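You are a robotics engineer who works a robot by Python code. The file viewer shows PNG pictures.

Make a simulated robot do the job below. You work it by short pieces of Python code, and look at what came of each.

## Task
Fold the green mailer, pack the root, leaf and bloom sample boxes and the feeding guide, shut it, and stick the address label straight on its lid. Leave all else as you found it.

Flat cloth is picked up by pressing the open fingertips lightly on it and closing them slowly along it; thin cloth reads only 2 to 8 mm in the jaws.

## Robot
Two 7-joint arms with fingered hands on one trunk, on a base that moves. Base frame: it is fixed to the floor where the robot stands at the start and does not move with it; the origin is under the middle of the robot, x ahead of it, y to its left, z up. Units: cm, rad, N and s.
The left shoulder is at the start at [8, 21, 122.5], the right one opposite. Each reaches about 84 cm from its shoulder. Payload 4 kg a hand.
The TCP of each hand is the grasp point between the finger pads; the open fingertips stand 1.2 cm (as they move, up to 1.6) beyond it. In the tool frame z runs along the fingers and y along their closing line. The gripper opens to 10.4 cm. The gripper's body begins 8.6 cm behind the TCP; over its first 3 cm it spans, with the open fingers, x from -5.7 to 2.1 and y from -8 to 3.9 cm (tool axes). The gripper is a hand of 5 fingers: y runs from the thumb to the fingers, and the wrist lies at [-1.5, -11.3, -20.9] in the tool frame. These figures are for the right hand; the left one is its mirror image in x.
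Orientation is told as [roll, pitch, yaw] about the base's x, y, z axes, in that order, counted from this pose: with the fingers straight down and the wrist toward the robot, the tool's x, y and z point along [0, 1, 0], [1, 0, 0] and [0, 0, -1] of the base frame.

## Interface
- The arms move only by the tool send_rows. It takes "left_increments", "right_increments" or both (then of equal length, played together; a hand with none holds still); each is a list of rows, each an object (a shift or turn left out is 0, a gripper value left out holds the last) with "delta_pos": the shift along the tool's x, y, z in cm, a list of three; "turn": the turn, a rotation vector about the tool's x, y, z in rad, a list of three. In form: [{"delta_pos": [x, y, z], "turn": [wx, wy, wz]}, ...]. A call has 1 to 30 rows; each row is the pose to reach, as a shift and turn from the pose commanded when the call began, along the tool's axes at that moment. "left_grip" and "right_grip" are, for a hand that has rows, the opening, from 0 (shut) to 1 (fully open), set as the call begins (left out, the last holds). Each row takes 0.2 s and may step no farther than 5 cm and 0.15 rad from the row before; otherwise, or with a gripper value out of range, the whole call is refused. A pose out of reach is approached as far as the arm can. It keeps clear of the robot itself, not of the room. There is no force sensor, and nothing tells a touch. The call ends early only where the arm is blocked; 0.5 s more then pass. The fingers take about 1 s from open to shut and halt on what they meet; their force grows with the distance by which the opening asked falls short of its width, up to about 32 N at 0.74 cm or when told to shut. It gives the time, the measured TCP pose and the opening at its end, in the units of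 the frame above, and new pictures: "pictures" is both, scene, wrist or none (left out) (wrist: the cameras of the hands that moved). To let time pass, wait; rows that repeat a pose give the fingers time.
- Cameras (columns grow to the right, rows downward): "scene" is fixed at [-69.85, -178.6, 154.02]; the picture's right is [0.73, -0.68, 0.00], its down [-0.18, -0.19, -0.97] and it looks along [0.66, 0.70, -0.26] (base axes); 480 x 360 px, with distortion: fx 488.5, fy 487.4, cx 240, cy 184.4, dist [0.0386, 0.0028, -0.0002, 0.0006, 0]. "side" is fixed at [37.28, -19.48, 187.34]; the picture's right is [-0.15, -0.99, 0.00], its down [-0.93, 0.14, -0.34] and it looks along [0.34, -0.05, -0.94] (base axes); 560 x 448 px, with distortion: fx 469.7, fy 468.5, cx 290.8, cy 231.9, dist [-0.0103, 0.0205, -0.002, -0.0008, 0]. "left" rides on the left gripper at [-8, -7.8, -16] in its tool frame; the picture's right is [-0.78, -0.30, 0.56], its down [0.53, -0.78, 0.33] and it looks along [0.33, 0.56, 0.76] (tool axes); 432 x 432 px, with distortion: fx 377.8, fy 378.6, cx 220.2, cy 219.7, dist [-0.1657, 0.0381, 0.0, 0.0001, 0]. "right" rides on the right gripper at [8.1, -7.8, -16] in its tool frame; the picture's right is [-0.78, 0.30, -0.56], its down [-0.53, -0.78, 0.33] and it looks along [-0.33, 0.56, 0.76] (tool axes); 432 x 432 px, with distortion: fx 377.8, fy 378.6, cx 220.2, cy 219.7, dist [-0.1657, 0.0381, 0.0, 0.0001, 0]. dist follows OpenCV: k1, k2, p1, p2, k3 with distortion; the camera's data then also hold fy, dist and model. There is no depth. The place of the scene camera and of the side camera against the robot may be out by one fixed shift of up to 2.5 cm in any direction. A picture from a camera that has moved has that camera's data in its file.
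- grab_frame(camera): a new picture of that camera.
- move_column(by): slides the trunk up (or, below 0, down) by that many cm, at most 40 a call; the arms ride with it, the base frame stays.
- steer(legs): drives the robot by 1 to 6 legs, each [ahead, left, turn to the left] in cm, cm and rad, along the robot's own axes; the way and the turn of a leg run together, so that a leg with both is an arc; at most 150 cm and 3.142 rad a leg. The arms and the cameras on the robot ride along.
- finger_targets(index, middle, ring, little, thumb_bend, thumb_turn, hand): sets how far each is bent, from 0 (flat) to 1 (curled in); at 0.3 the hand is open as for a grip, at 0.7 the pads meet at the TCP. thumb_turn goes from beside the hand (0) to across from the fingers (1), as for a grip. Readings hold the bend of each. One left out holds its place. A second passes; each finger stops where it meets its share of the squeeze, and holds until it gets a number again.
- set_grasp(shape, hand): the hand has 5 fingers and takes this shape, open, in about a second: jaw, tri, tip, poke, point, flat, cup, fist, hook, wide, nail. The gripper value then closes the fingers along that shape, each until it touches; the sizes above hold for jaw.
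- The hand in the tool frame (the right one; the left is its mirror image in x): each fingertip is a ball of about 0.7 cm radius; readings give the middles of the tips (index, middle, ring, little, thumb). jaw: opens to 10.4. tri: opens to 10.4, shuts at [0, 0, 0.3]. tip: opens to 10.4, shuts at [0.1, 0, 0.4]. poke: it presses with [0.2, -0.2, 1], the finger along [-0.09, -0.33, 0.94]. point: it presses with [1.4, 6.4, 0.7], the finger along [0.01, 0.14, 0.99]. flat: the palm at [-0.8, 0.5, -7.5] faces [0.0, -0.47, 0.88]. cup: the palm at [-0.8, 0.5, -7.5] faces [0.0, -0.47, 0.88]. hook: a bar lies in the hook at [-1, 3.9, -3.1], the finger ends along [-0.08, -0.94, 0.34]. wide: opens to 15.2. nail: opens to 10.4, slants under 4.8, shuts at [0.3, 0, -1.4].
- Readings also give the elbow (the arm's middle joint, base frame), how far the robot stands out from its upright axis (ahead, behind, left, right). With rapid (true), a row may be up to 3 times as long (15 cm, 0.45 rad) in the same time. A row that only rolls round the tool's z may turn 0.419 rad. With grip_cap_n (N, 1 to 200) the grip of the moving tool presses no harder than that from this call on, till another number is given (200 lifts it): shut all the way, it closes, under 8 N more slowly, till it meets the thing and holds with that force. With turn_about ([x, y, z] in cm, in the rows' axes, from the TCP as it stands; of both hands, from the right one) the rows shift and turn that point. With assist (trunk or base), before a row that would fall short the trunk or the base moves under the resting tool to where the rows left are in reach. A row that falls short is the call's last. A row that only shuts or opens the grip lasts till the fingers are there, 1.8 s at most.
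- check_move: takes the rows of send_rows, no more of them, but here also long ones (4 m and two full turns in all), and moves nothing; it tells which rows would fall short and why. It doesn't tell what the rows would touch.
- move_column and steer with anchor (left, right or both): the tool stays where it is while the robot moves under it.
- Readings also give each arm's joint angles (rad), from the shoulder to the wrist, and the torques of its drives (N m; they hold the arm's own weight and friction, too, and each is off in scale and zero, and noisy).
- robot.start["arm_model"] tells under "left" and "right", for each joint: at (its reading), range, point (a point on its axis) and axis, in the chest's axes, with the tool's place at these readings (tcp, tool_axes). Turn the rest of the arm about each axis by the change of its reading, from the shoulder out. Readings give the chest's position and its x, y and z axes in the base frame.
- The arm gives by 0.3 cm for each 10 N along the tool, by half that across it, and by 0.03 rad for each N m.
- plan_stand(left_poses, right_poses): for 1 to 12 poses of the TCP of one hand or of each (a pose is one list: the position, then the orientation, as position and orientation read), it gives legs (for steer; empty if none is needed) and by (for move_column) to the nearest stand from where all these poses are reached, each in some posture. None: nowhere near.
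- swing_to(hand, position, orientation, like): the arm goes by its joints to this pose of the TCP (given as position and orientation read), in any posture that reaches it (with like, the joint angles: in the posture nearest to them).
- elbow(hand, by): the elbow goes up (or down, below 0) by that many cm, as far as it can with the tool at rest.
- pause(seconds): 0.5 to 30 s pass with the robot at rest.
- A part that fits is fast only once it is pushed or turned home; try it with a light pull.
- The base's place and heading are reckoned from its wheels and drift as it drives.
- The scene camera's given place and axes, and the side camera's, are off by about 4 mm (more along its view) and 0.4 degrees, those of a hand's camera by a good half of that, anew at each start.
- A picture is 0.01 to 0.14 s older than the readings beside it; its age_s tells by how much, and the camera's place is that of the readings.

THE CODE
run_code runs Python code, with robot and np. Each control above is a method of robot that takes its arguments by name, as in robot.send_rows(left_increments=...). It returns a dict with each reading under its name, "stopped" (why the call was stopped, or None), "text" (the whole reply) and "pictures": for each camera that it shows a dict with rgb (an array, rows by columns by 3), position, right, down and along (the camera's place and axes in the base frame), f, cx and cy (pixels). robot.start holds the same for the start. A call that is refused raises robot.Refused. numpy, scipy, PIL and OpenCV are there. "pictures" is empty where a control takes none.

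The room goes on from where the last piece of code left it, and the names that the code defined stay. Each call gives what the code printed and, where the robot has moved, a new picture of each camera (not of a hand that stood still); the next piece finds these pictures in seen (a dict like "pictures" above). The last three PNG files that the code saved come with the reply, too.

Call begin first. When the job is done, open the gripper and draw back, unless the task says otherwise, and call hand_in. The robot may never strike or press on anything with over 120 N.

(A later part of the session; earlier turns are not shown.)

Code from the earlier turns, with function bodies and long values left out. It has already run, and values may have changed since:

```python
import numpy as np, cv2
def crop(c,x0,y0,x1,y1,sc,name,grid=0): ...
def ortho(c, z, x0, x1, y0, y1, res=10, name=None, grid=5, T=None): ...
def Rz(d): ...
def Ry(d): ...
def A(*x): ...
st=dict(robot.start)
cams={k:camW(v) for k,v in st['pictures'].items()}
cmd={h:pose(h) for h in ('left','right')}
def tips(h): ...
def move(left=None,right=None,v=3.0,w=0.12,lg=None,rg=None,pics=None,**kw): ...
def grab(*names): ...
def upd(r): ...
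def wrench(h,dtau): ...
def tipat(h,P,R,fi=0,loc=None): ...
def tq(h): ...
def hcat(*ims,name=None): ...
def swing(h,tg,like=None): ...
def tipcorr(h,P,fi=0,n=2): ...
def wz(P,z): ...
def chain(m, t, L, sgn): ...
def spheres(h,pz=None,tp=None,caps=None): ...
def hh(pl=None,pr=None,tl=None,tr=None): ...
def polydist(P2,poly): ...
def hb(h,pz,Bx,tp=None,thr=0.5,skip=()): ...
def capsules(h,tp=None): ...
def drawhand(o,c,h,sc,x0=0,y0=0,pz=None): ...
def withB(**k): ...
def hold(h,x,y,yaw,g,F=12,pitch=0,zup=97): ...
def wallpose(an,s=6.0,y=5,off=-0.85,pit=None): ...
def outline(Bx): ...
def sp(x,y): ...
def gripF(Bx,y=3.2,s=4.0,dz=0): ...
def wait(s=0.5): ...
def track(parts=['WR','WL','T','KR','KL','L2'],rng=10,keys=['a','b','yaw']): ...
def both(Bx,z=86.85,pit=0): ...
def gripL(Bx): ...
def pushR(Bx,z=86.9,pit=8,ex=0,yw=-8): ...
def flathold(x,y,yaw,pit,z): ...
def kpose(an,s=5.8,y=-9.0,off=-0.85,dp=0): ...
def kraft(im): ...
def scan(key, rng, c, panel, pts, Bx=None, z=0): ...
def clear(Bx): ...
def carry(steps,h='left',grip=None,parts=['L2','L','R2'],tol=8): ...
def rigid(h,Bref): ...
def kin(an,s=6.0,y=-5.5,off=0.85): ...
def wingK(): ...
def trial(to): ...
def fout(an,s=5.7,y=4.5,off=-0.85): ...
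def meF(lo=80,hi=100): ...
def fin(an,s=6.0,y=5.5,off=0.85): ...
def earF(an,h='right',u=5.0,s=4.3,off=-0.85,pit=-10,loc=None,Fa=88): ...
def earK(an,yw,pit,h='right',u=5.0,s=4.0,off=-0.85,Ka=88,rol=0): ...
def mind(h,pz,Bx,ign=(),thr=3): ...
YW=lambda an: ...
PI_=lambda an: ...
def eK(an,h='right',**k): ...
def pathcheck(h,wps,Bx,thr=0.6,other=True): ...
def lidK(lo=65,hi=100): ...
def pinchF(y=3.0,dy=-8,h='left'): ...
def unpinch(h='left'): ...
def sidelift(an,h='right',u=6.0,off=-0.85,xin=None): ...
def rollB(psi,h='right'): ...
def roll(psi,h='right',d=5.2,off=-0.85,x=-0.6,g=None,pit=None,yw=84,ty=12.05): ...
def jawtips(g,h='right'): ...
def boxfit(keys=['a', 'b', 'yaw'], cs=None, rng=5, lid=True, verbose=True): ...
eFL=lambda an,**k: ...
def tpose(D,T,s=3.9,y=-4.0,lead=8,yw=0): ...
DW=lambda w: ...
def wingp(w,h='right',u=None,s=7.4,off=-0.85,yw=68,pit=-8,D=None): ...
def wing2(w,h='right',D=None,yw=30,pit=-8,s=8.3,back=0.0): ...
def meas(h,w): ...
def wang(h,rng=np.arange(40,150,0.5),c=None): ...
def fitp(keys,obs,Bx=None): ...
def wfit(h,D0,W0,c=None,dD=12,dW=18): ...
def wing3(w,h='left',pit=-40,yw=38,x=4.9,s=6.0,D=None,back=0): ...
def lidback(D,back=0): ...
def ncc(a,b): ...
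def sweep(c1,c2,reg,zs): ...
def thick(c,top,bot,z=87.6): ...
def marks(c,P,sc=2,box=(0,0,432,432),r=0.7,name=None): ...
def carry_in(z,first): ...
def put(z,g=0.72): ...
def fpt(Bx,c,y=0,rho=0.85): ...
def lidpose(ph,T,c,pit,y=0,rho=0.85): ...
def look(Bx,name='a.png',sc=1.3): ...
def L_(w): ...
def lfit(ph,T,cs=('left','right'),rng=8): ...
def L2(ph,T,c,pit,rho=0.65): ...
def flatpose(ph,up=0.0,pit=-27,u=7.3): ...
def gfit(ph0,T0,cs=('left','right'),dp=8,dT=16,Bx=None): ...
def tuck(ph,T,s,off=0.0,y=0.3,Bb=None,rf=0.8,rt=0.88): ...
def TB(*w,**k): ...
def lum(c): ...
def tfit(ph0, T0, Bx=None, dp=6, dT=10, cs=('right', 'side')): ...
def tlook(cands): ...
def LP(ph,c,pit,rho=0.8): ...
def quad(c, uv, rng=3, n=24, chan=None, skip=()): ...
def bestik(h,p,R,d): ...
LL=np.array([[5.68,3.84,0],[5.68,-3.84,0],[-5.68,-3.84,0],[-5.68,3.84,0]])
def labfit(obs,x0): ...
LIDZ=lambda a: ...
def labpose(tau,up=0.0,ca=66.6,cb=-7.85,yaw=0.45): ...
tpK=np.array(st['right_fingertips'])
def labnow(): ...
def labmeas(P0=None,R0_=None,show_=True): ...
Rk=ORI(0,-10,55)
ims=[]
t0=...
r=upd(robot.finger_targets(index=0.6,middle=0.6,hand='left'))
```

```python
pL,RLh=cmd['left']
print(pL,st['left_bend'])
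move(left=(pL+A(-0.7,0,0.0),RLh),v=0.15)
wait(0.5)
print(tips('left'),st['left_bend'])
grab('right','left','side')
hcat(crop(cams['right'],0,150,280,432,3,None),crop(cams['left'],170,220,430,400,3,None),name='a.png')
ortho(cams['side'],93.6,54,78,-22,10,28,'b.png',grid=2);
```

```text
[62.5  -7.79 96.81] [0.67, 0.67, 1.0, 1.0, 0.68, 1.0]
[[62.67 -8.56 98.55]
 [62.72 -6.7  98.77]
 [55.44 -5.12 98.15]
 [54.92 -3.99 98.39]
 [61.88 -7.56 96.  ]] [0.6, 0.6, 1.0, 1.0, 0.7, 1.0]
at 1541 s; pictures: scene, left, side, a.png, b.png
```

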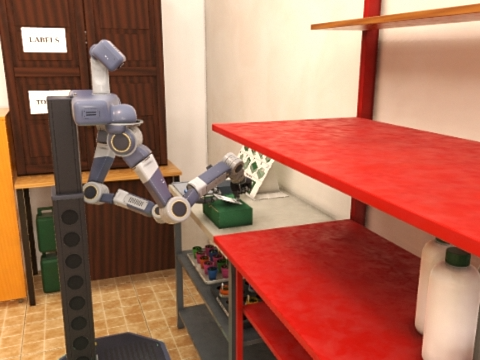

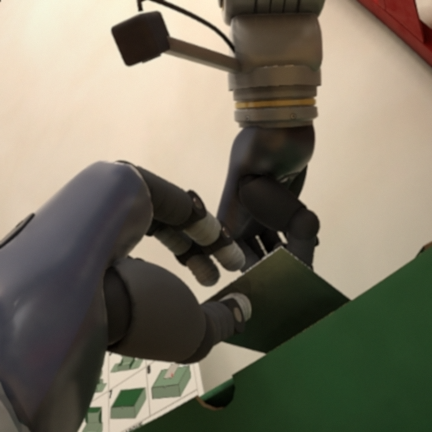

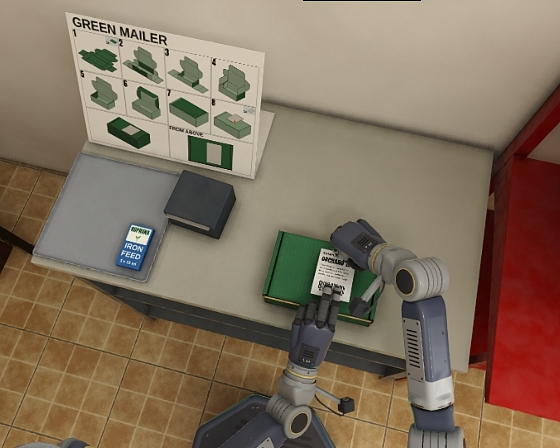

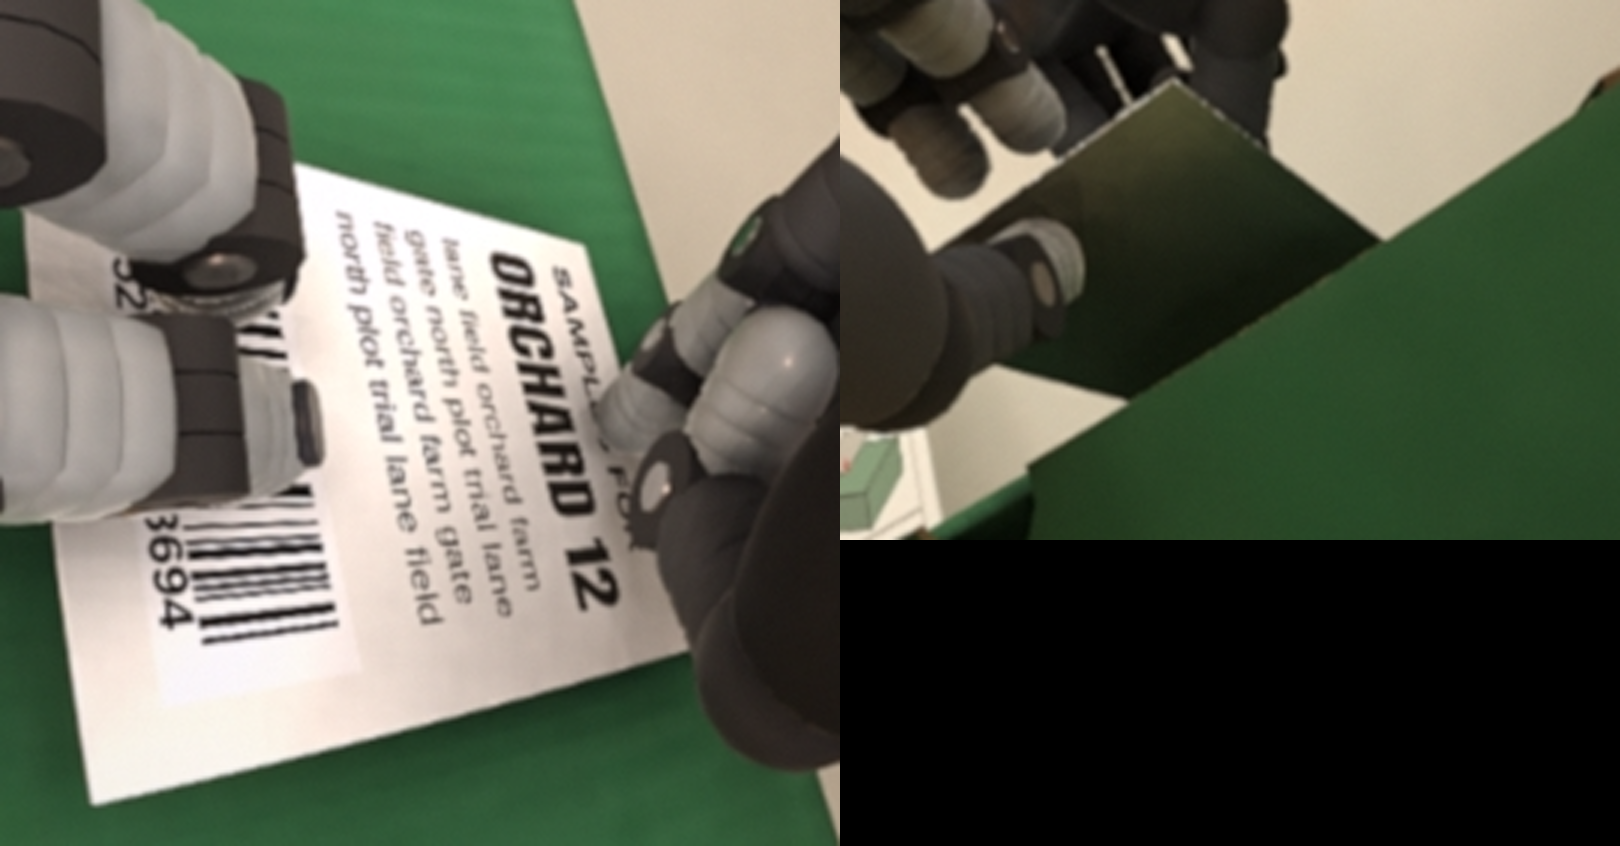

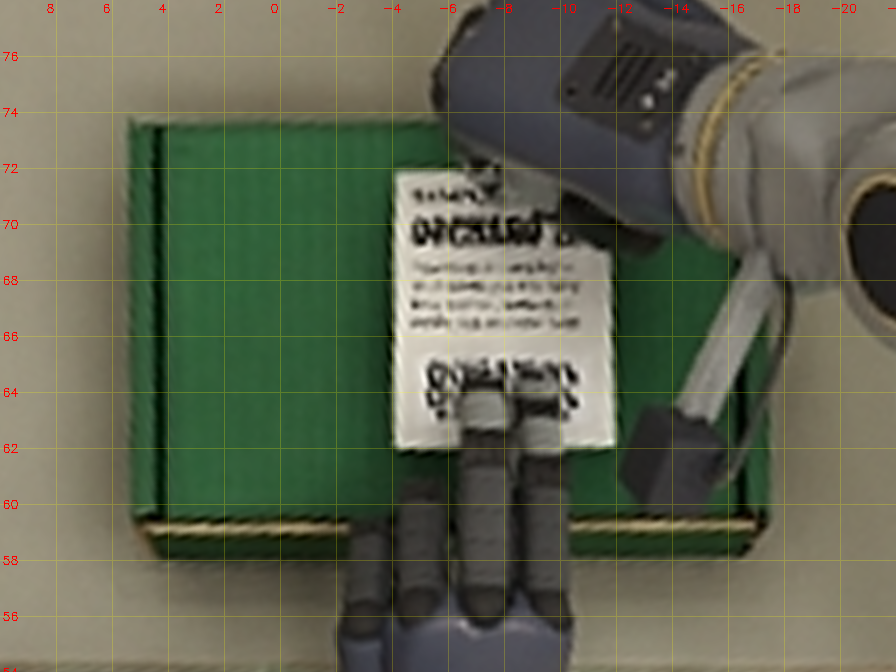

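```python
move(left=(pL+A(-0.25,0,0.0),RLh),v=0.15)
wait(0.5)
print(tips('left')[4],tips('right')[0])
grab('right','left','side')
def labview(name='b.png',z=93.6):
    return ortho(cams['side'],z,57,76,-19,7,30,name,grid=2)
i1=labview(None)
t0=tq('right')
move(right=tipat('right',(71.1,-7.7,94.25),Rk,loc=tpK[0]),v=0.1)
wait(0.5)
print(tips('right')[0],wrench('right',tq('right')-t0).round(1), st['right_fingertips'][0])
grab('right','left','side')
hcat(i1,labview(None),name='b.png')
hcat(crop(cams['right'],0,150,280,432,3,None),crop(cams['left'],170,220,430,400,3,None),name='a.png')
```

```text
[62.43 -7.6  95.91] [71.16 -7.69 94.69]
[71.02 -7.69 94.44] [ 0.9 -0.   4.2] [0.2, 0.02, 0.24]
at 1544 s; pictures: scene, left, side, b.png, a.png
```

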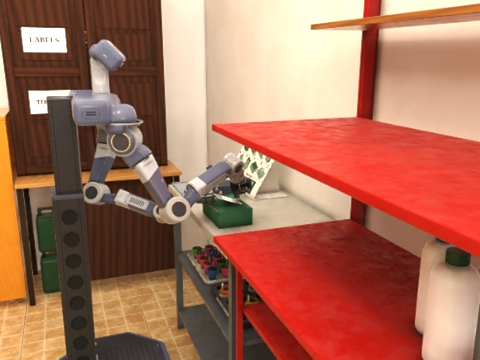

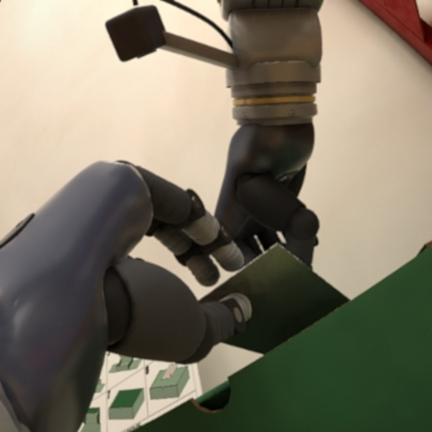

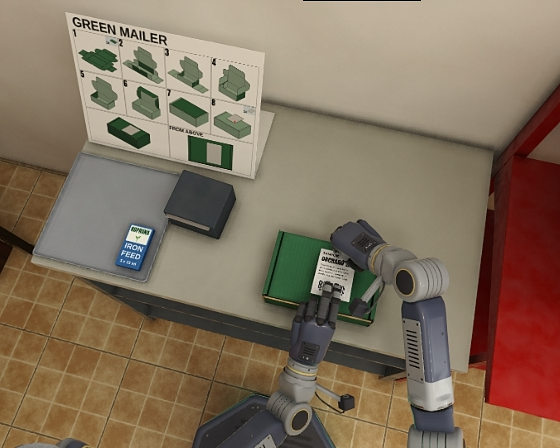

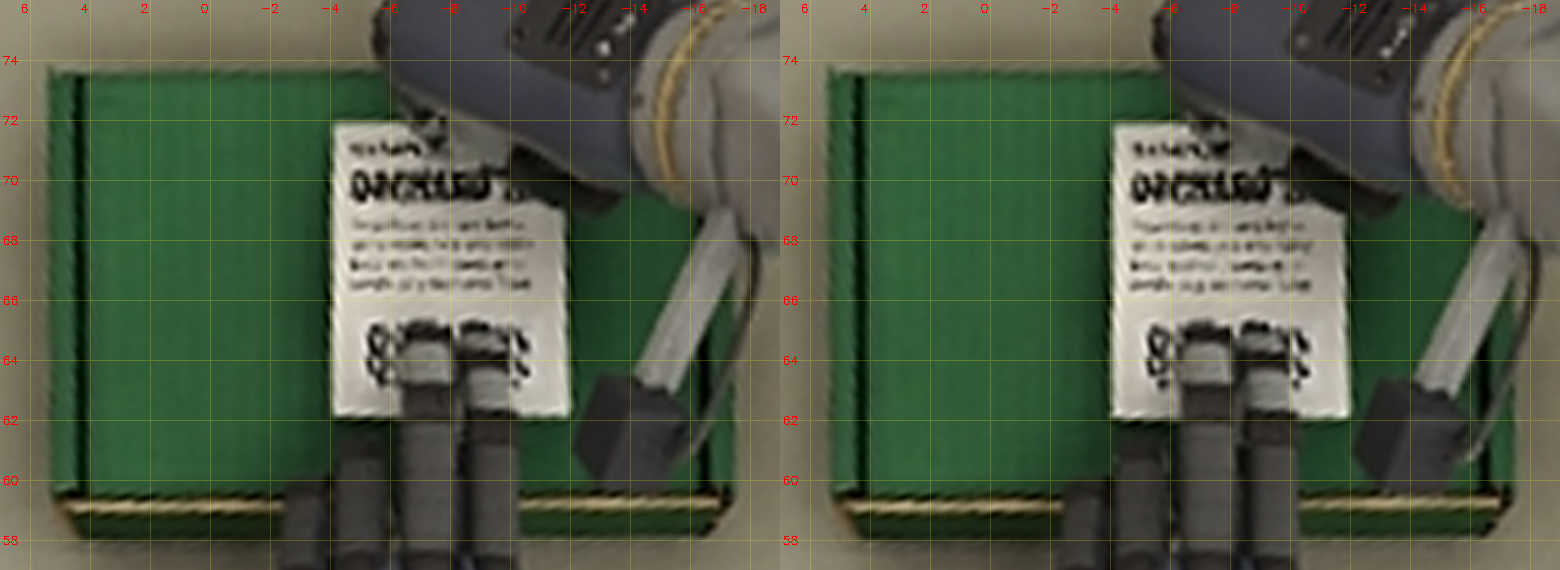

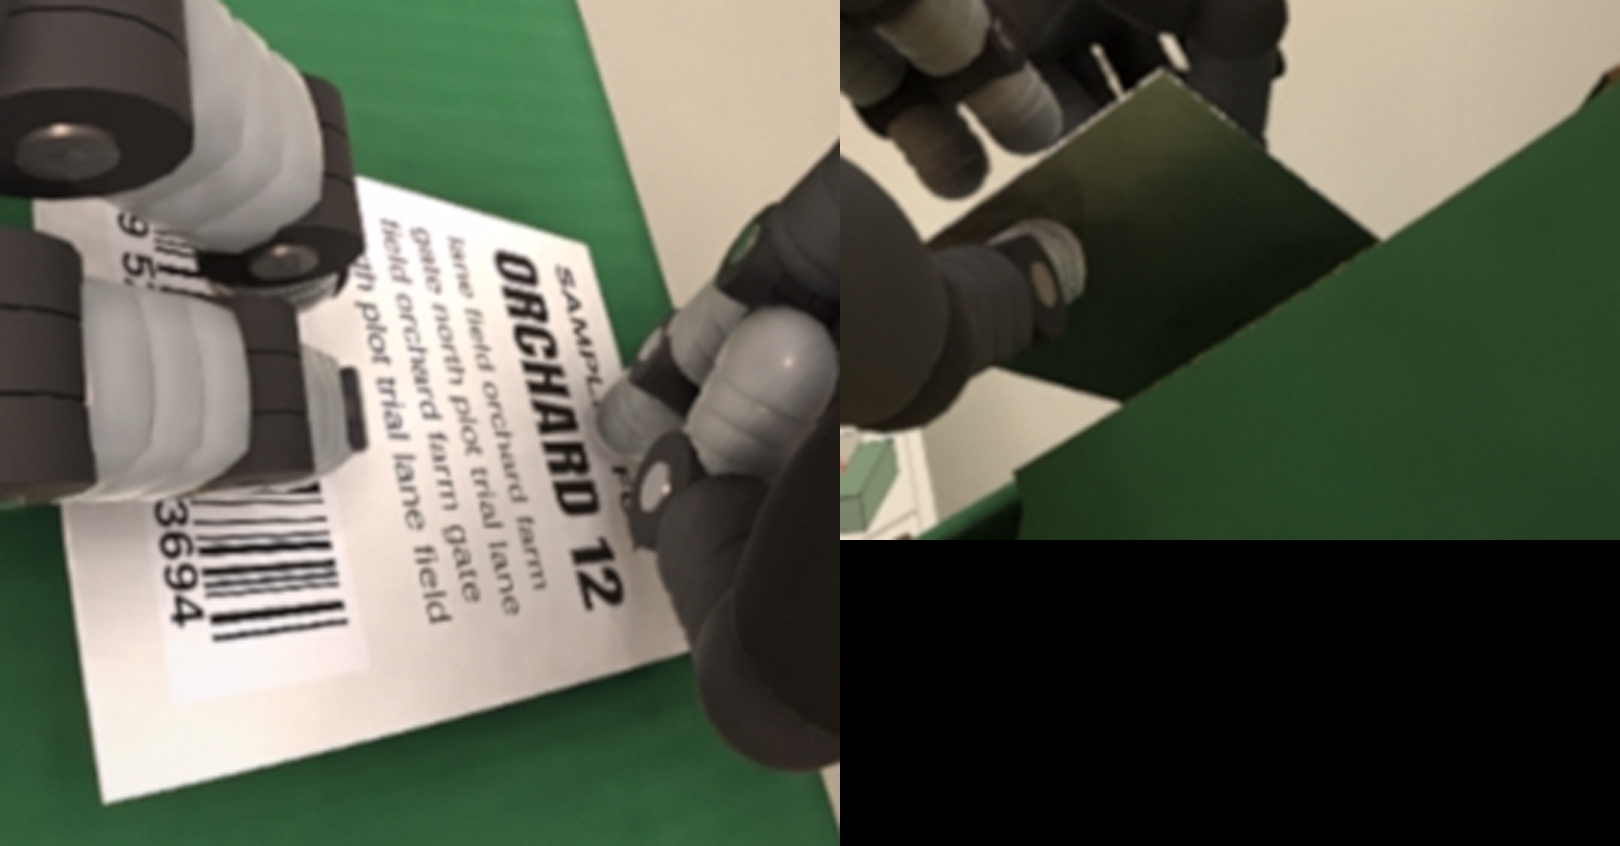

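```python
move(left=(pL+A(-1.2,0,0.0),RLh),right=cmd['right'],v=0.15)
wait(0.5)
print(tips('left')[4],tips('right')[0],wrench('right',tq('right')-t0).round(1))
grab('right','left','side')
hcat(i1,labview(None),name='b.png')
hcat(crop(cams['right'],0,150,280,432,3,None),crop(cams['left'],170,220,430,400,3,None),name='a.png')
```

```text
[61.41 -7.68 96.05] [71.22 -7.6  94.24] [ 1.2 -0.7  2.9]
at 1547 s; pictures: scene, left, side, b.png, a.png
```

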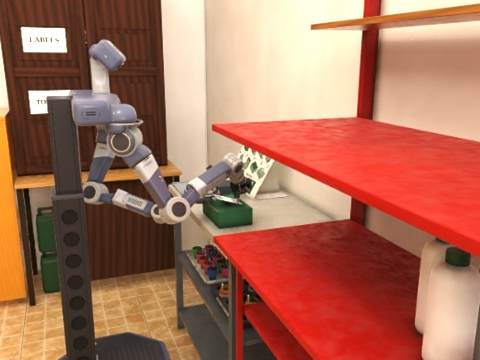

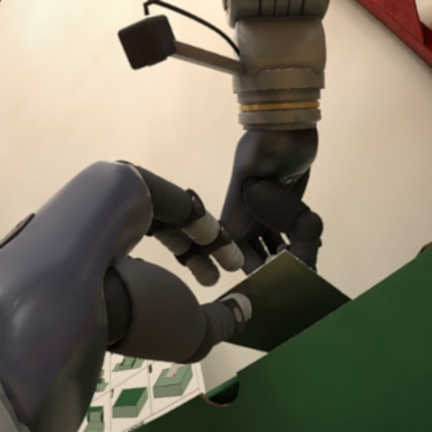

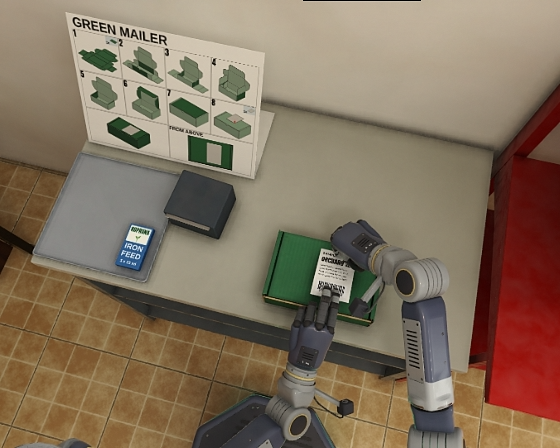

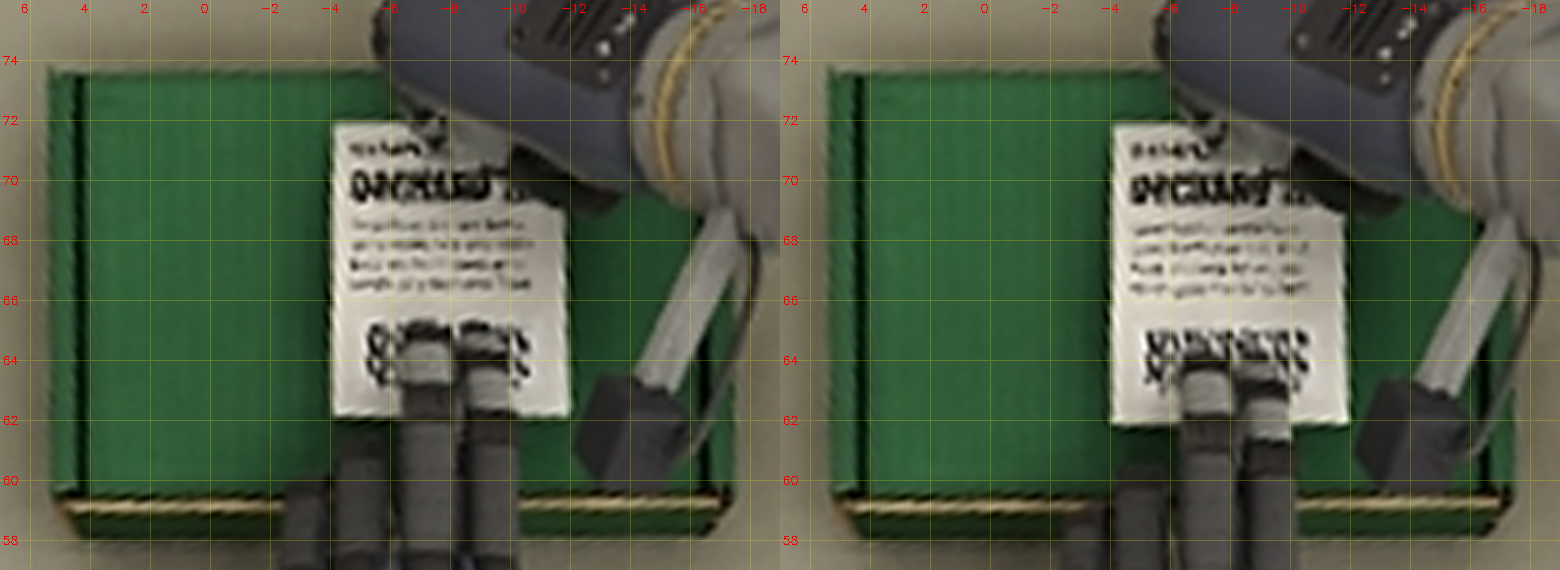

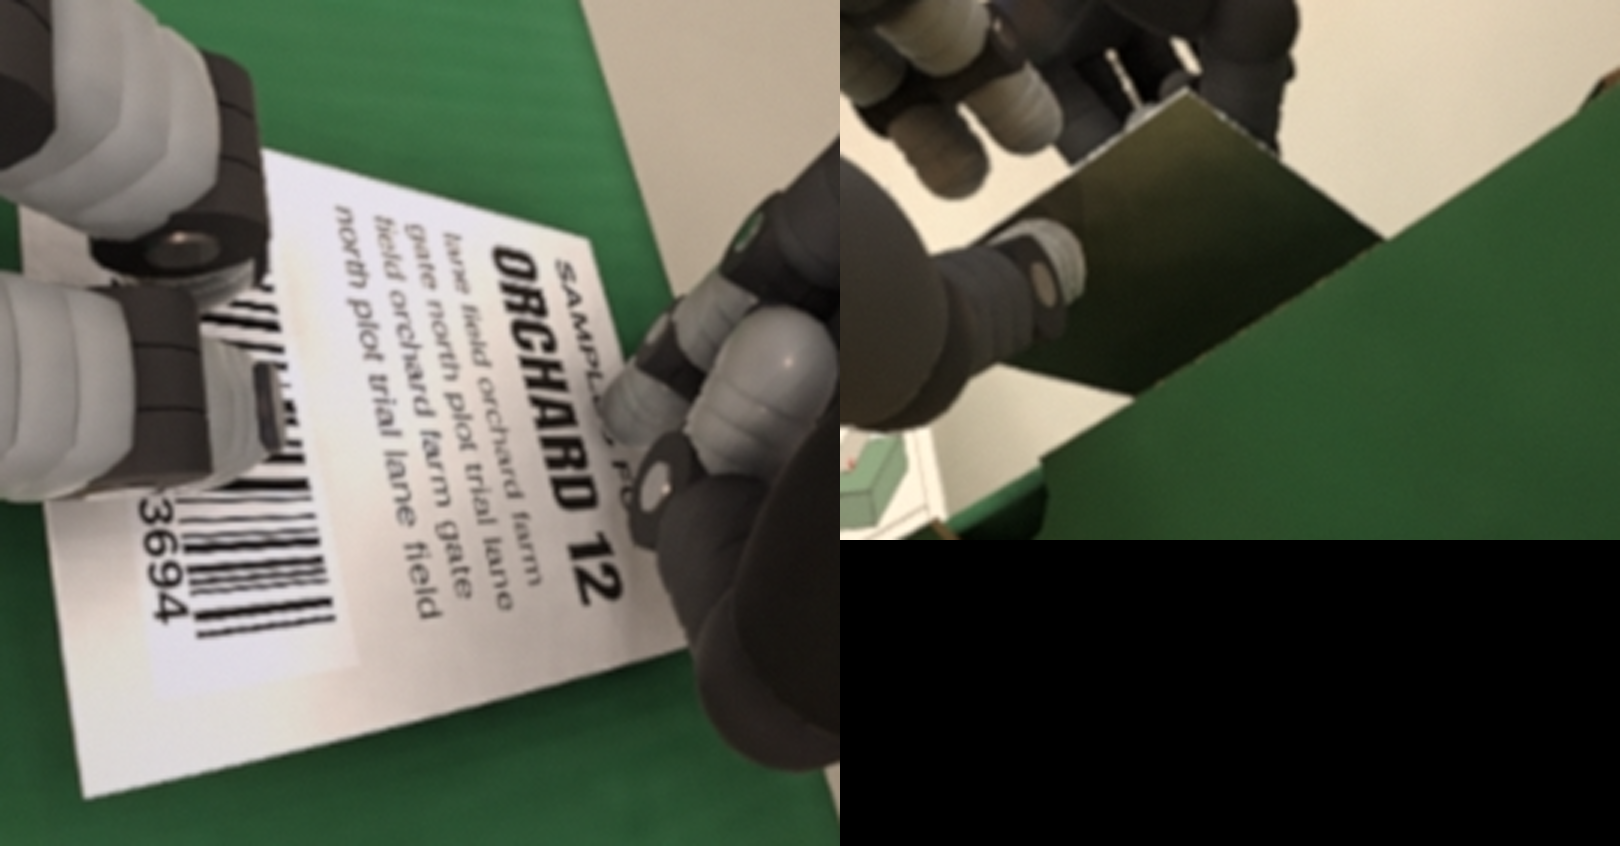

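```python
move(left=(pL+A(-2.8,0,-0.2),RLh),right=tipat('right',(71.1,-7.7,94.15),Rk,loc=tpK[0]),v=0.15)
wait(0.5)
print(tips('left')[4],tips('right')[0],wrench('right',tq('right')-t0).round(1))
grab('right','left','side')
hcat(i1,labview(None),name='b.png')
hcat(crop(cams['right'],0,150,280,432,3,None),crop(cams['left'],170,220,430,400,3,None),name='a.png')
```

```text
[59.82 -7.67 95.79] [71.03 -7.76 94.19] [2.8 1.3 2.6]
at 1550 s; pictures: scene, left, side, b.png, a.png
```

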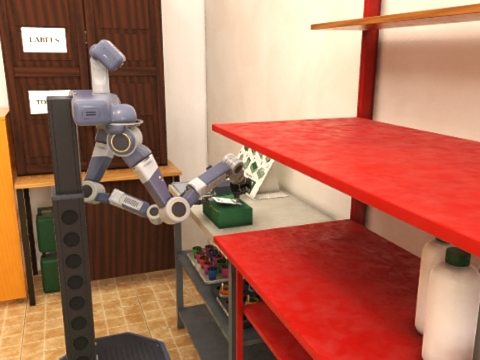

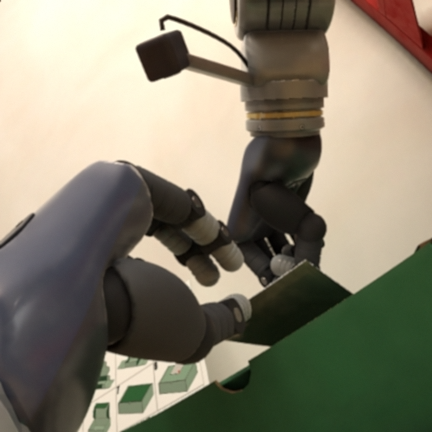

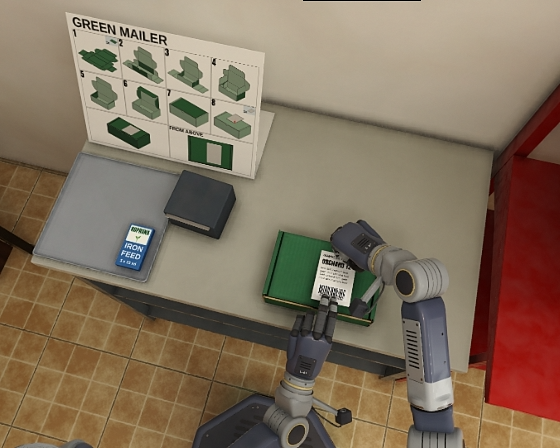

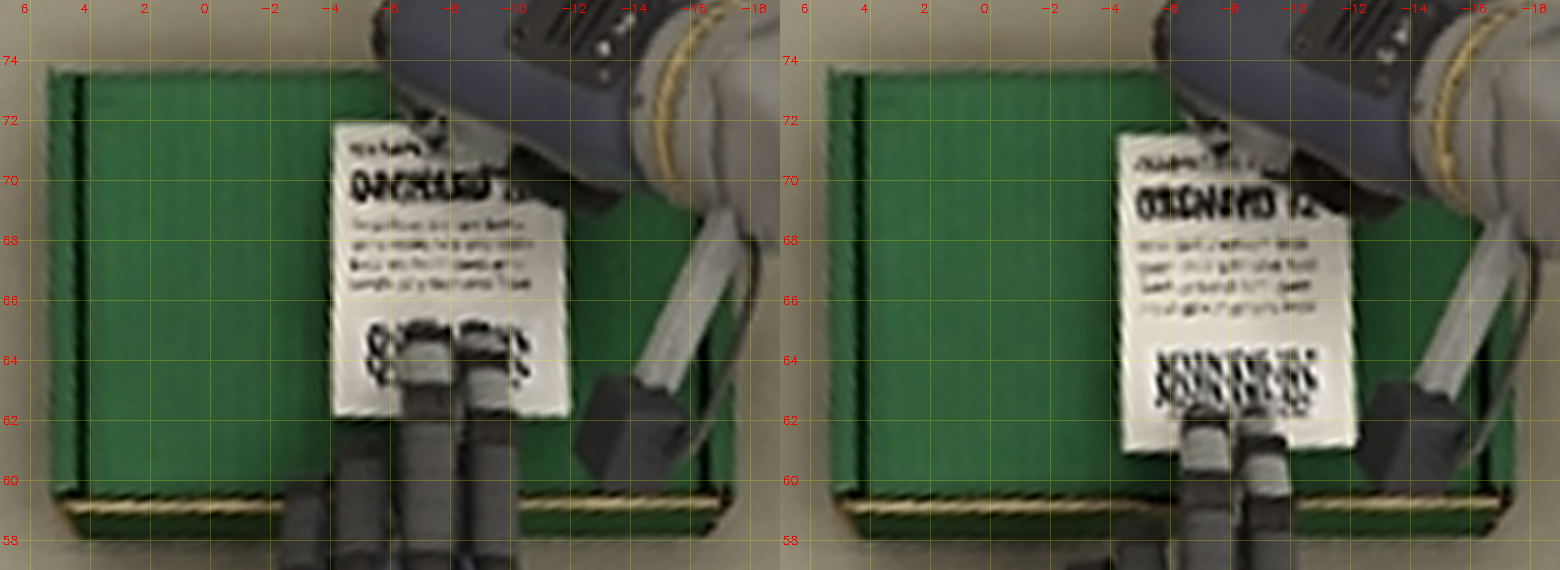

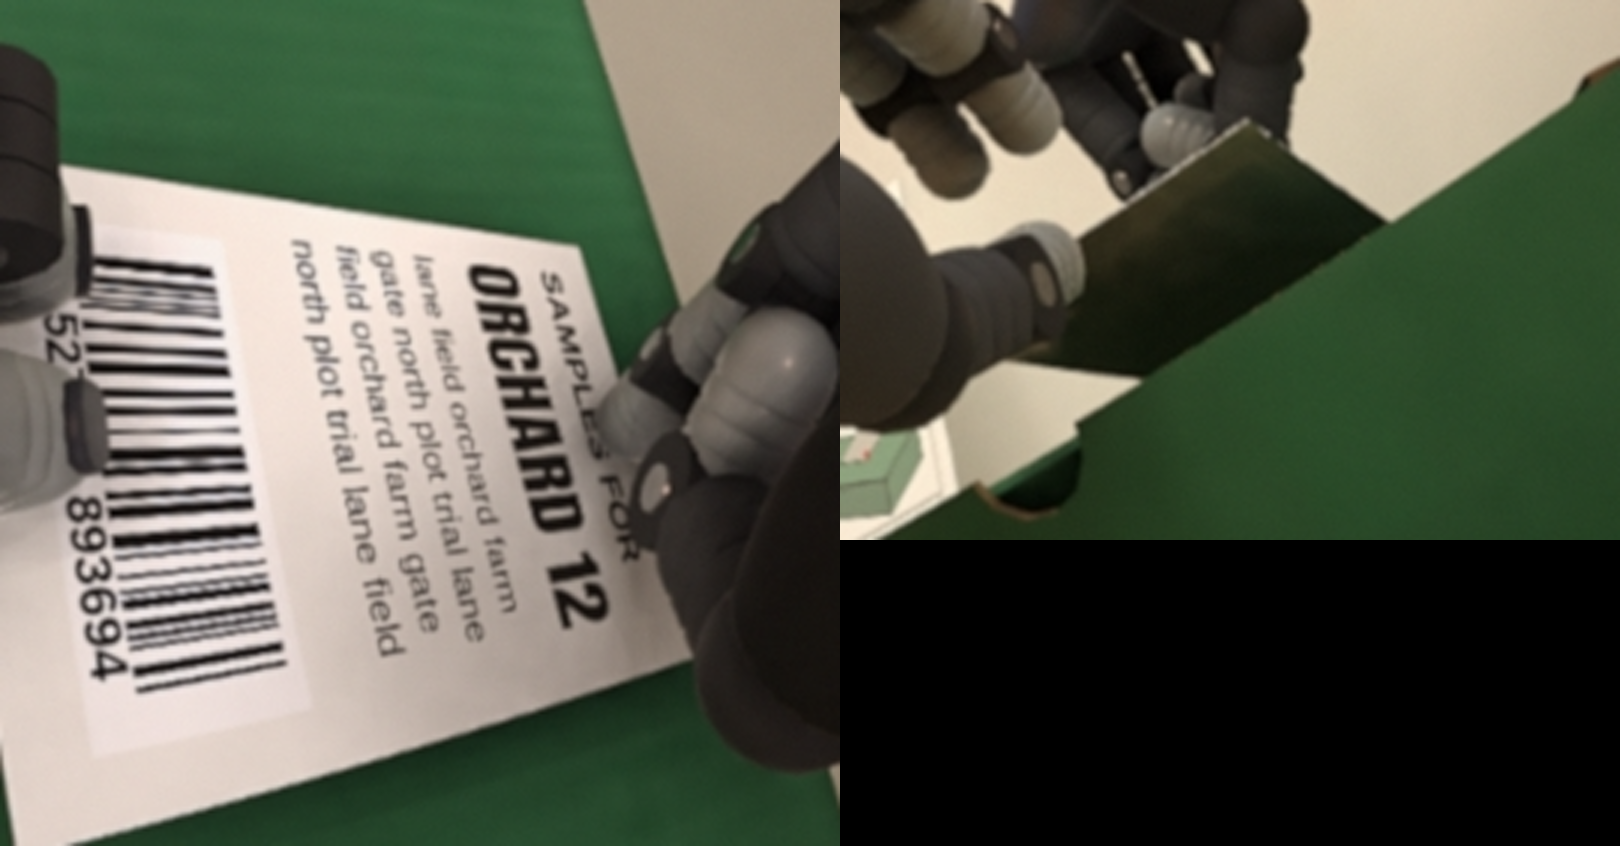

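```python
cs_=cams['side'];cr=cams['right']
print(LL)
Pg=A(66.0,-8.15,94.7);Rg=Rz(1)@Ry(12)
C=Pg+LL@Rg.T
hcat(marks(cr,C,2,r=0.08),marks(cs_,C,7,(255,220,390,340),r=0.12),name='a.png')
```

```text
[[ 5.68  3.84  0.  ]
 [ 5.68 -3.84  0.  ]
 [-5.68 -3.84  0.  ]
 [-5.68  3.84  0.  ]]
at 1550 s; pictures: a.png
```

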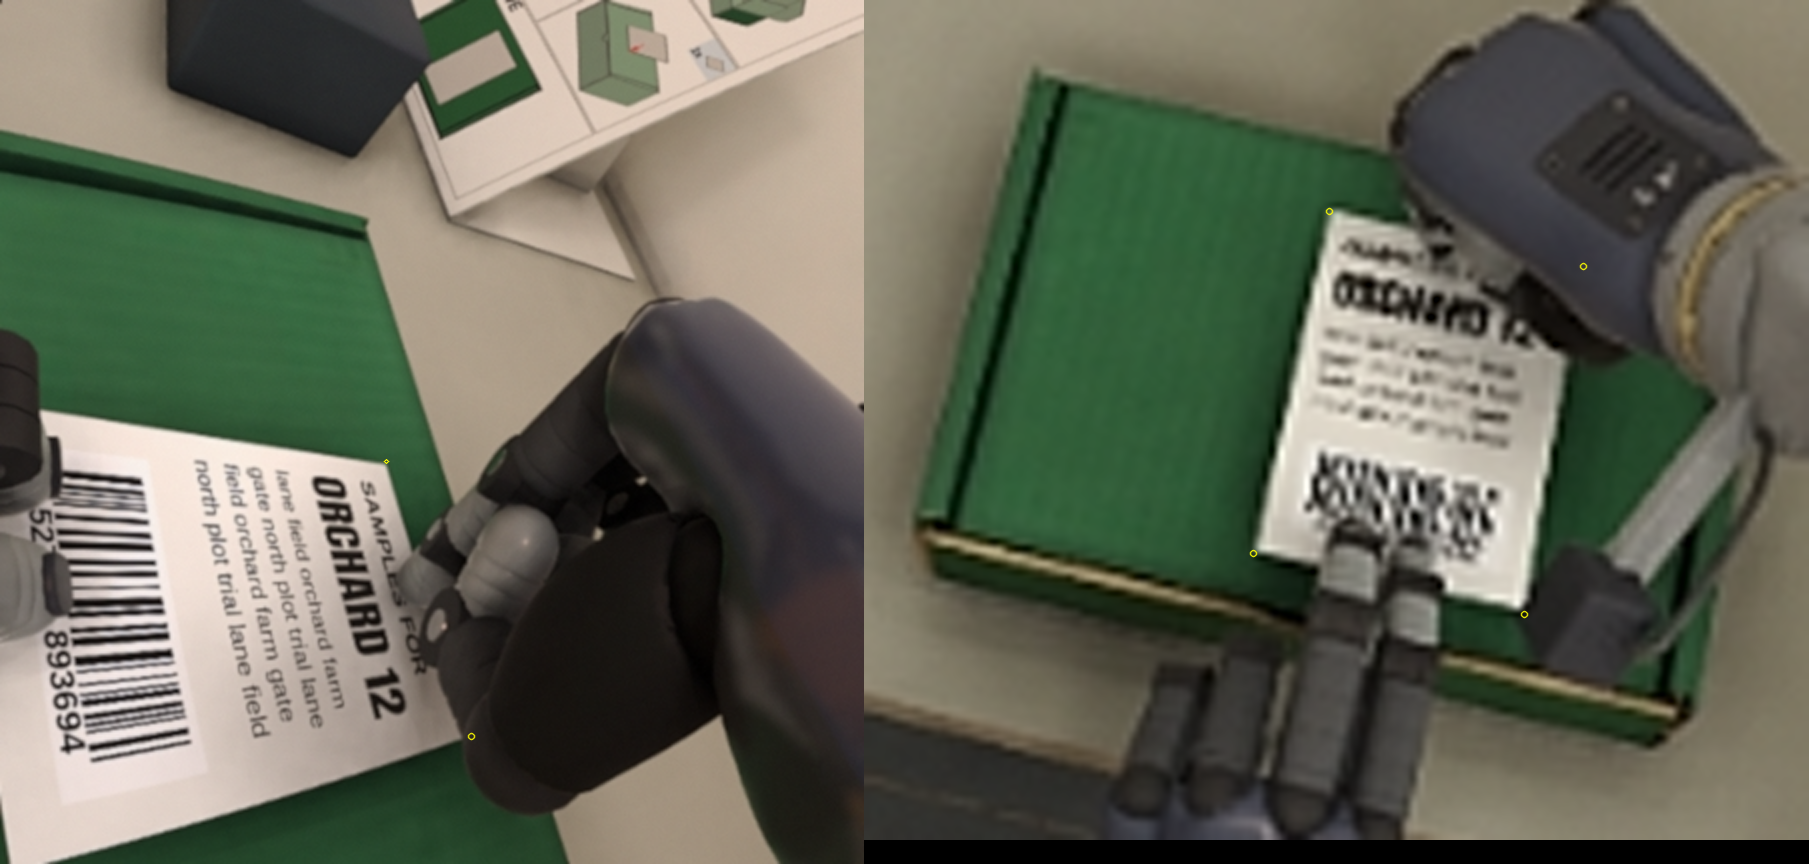

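```python
ims=[labview(None)]
pr0=cmd['right'][0].copy();pl0=cmd['left'][0].copy()
for k in (0.5,1.0):
    move(left=(pl0+k*A(0.75,0.4,0),RLh),right=(pr0+k*A(0.7,0.3,0.02),Rk),v=0.12)
    wait(0.5)
    print(tips('left')[4],tips('right')[0],wrench('right',tq('right')-t0).round(1))
    grab('right','left','side'); ims.append(labview(None))
hcat(*[i[:,150:] for i in ims],name='b.png')
hcat(crop(cams['right'],0,150,280,432,3,None),crop(cams['left'],170,220,430,400,3,None),name='a.png')
```

```text
[60.05 -7.44 95.89] [71.59 -7.33 94.  ] [-0.1 -0.7  1. ]
[60.49 -7.19 95.86] [71.62 -7.34 94.21] [0.6 0.6 0.2]
at 1554 s; pictures: scene, right, left, side, b.png, a.png
```

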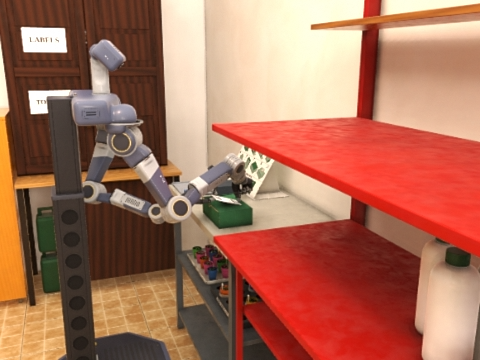

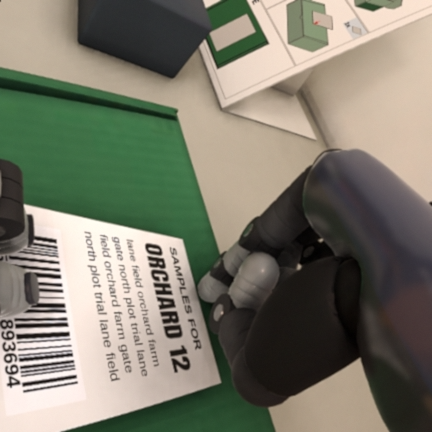

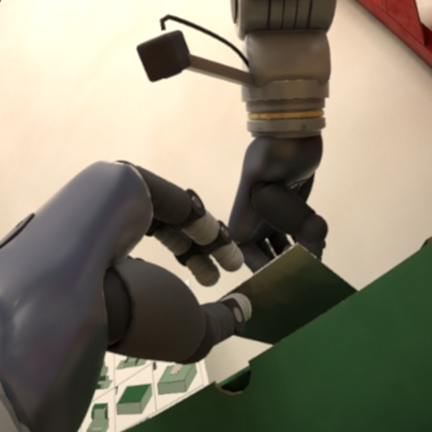

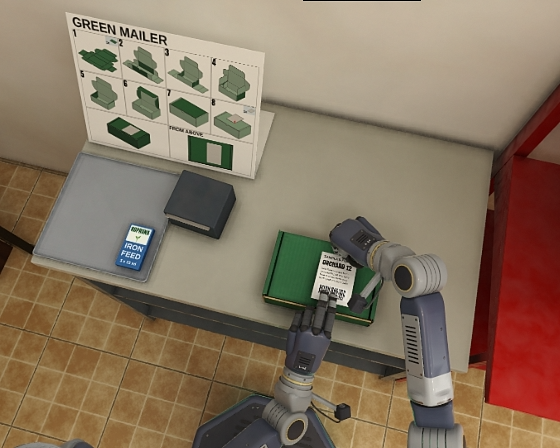

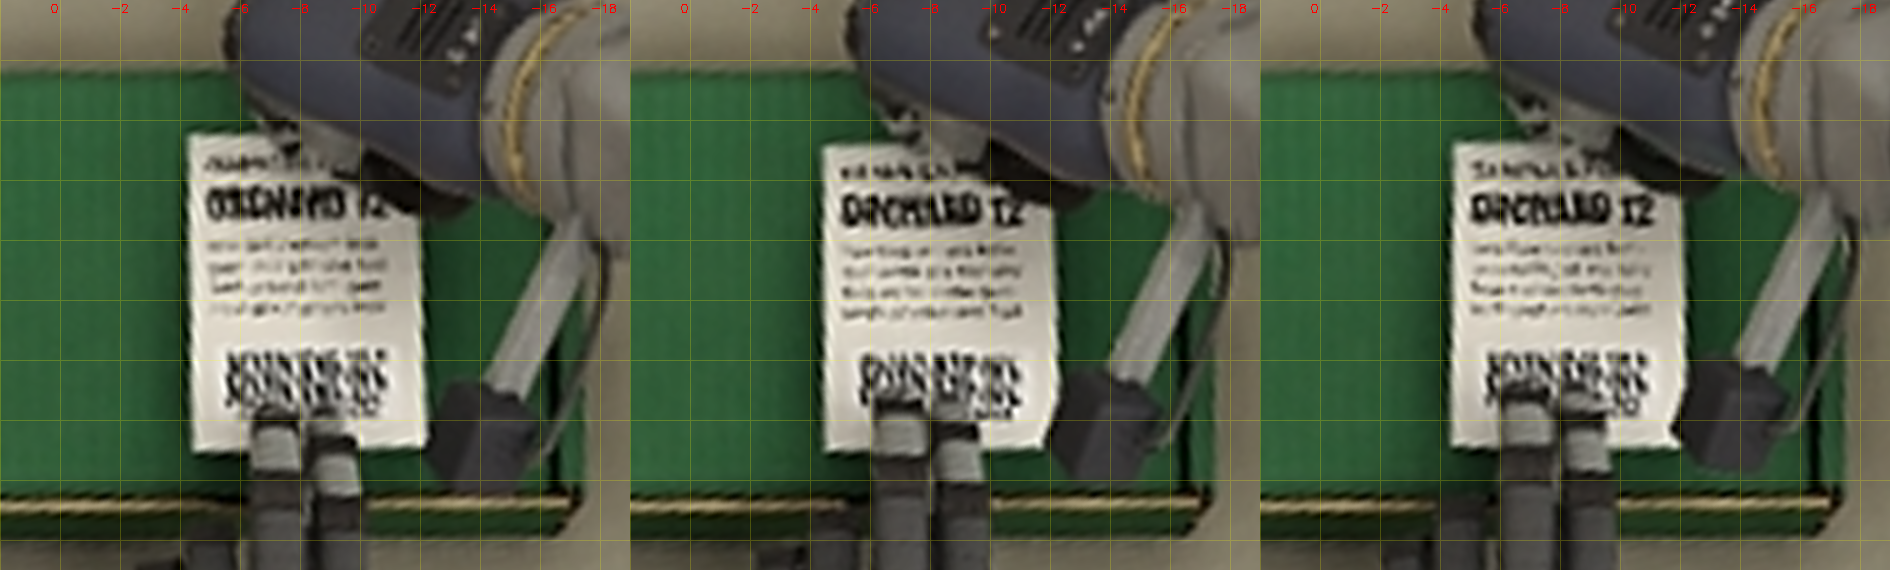

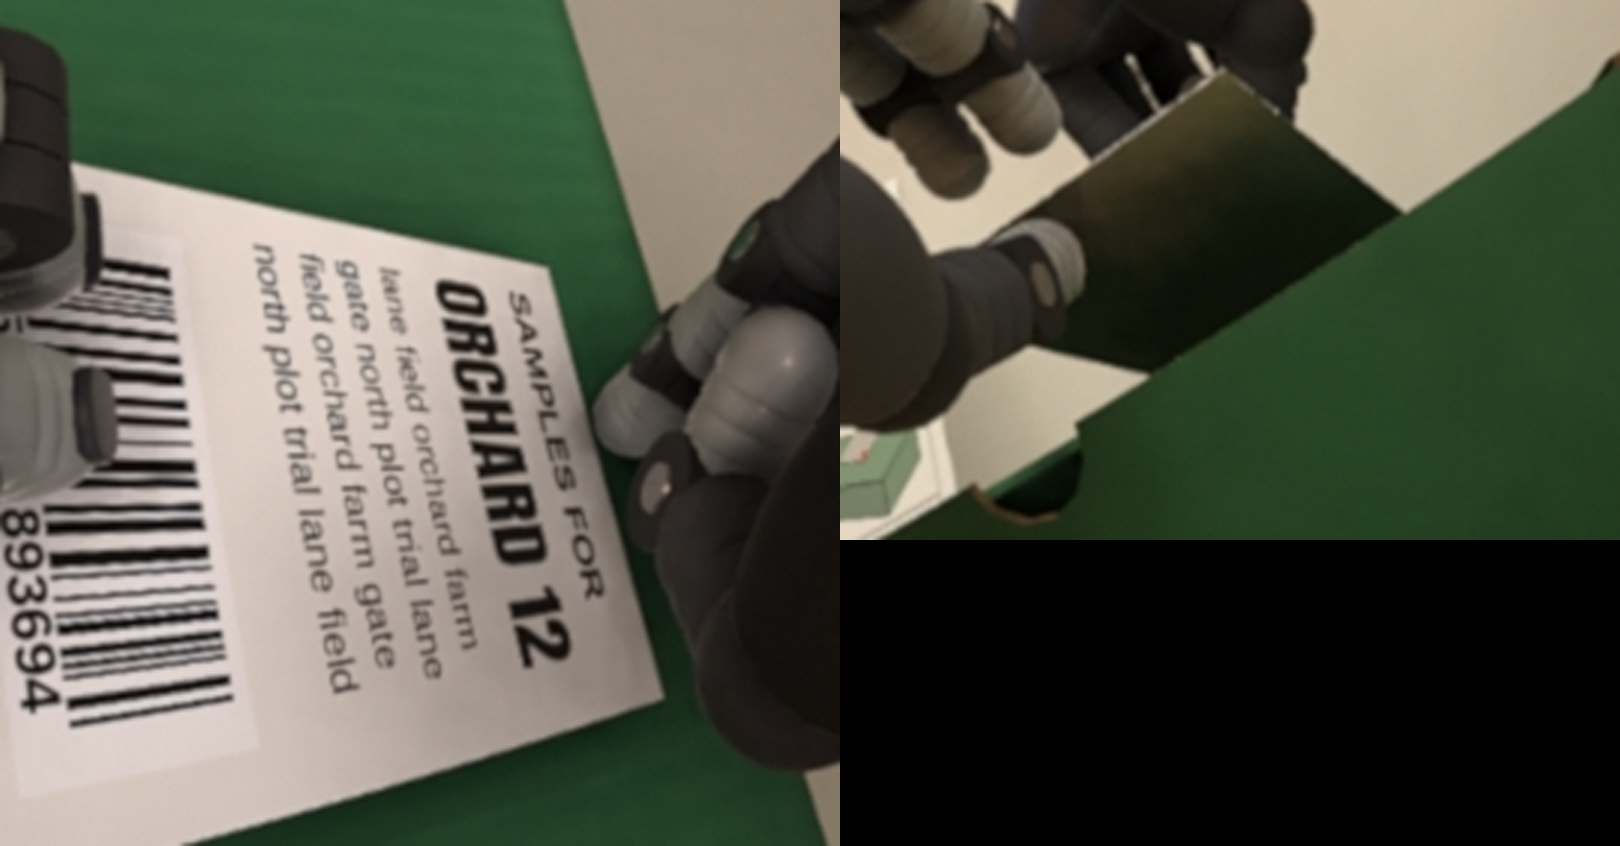

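```python
move(right=tipat('right',(71.6,-9.0,97.0),Rk,loc=tpK[0]),left=cmd['left'],v=0.8)
pl0=cmd['left'][0].copy()
ims=[]
for k in (0.6,1.2):
    move(left=(pl0+A(k,0,0.05),RLh),v=0.15)
    wait(0.5)
    print(tips('left')[4])
    grab('right','left','side'); ims.append(labview(None))
hcat(*ims,name='b.png')
hcat(crop(cams['right'],0,150,280,432,3,None),crop(cams['left'],170,220,430,400,3,None),name='a.png')
```

```text
[61.13 -7.27 95.93]
[61.74 -7.17 95.84]
at 1559 s; pictures: scene, right, left, side, b.png, a.png
```

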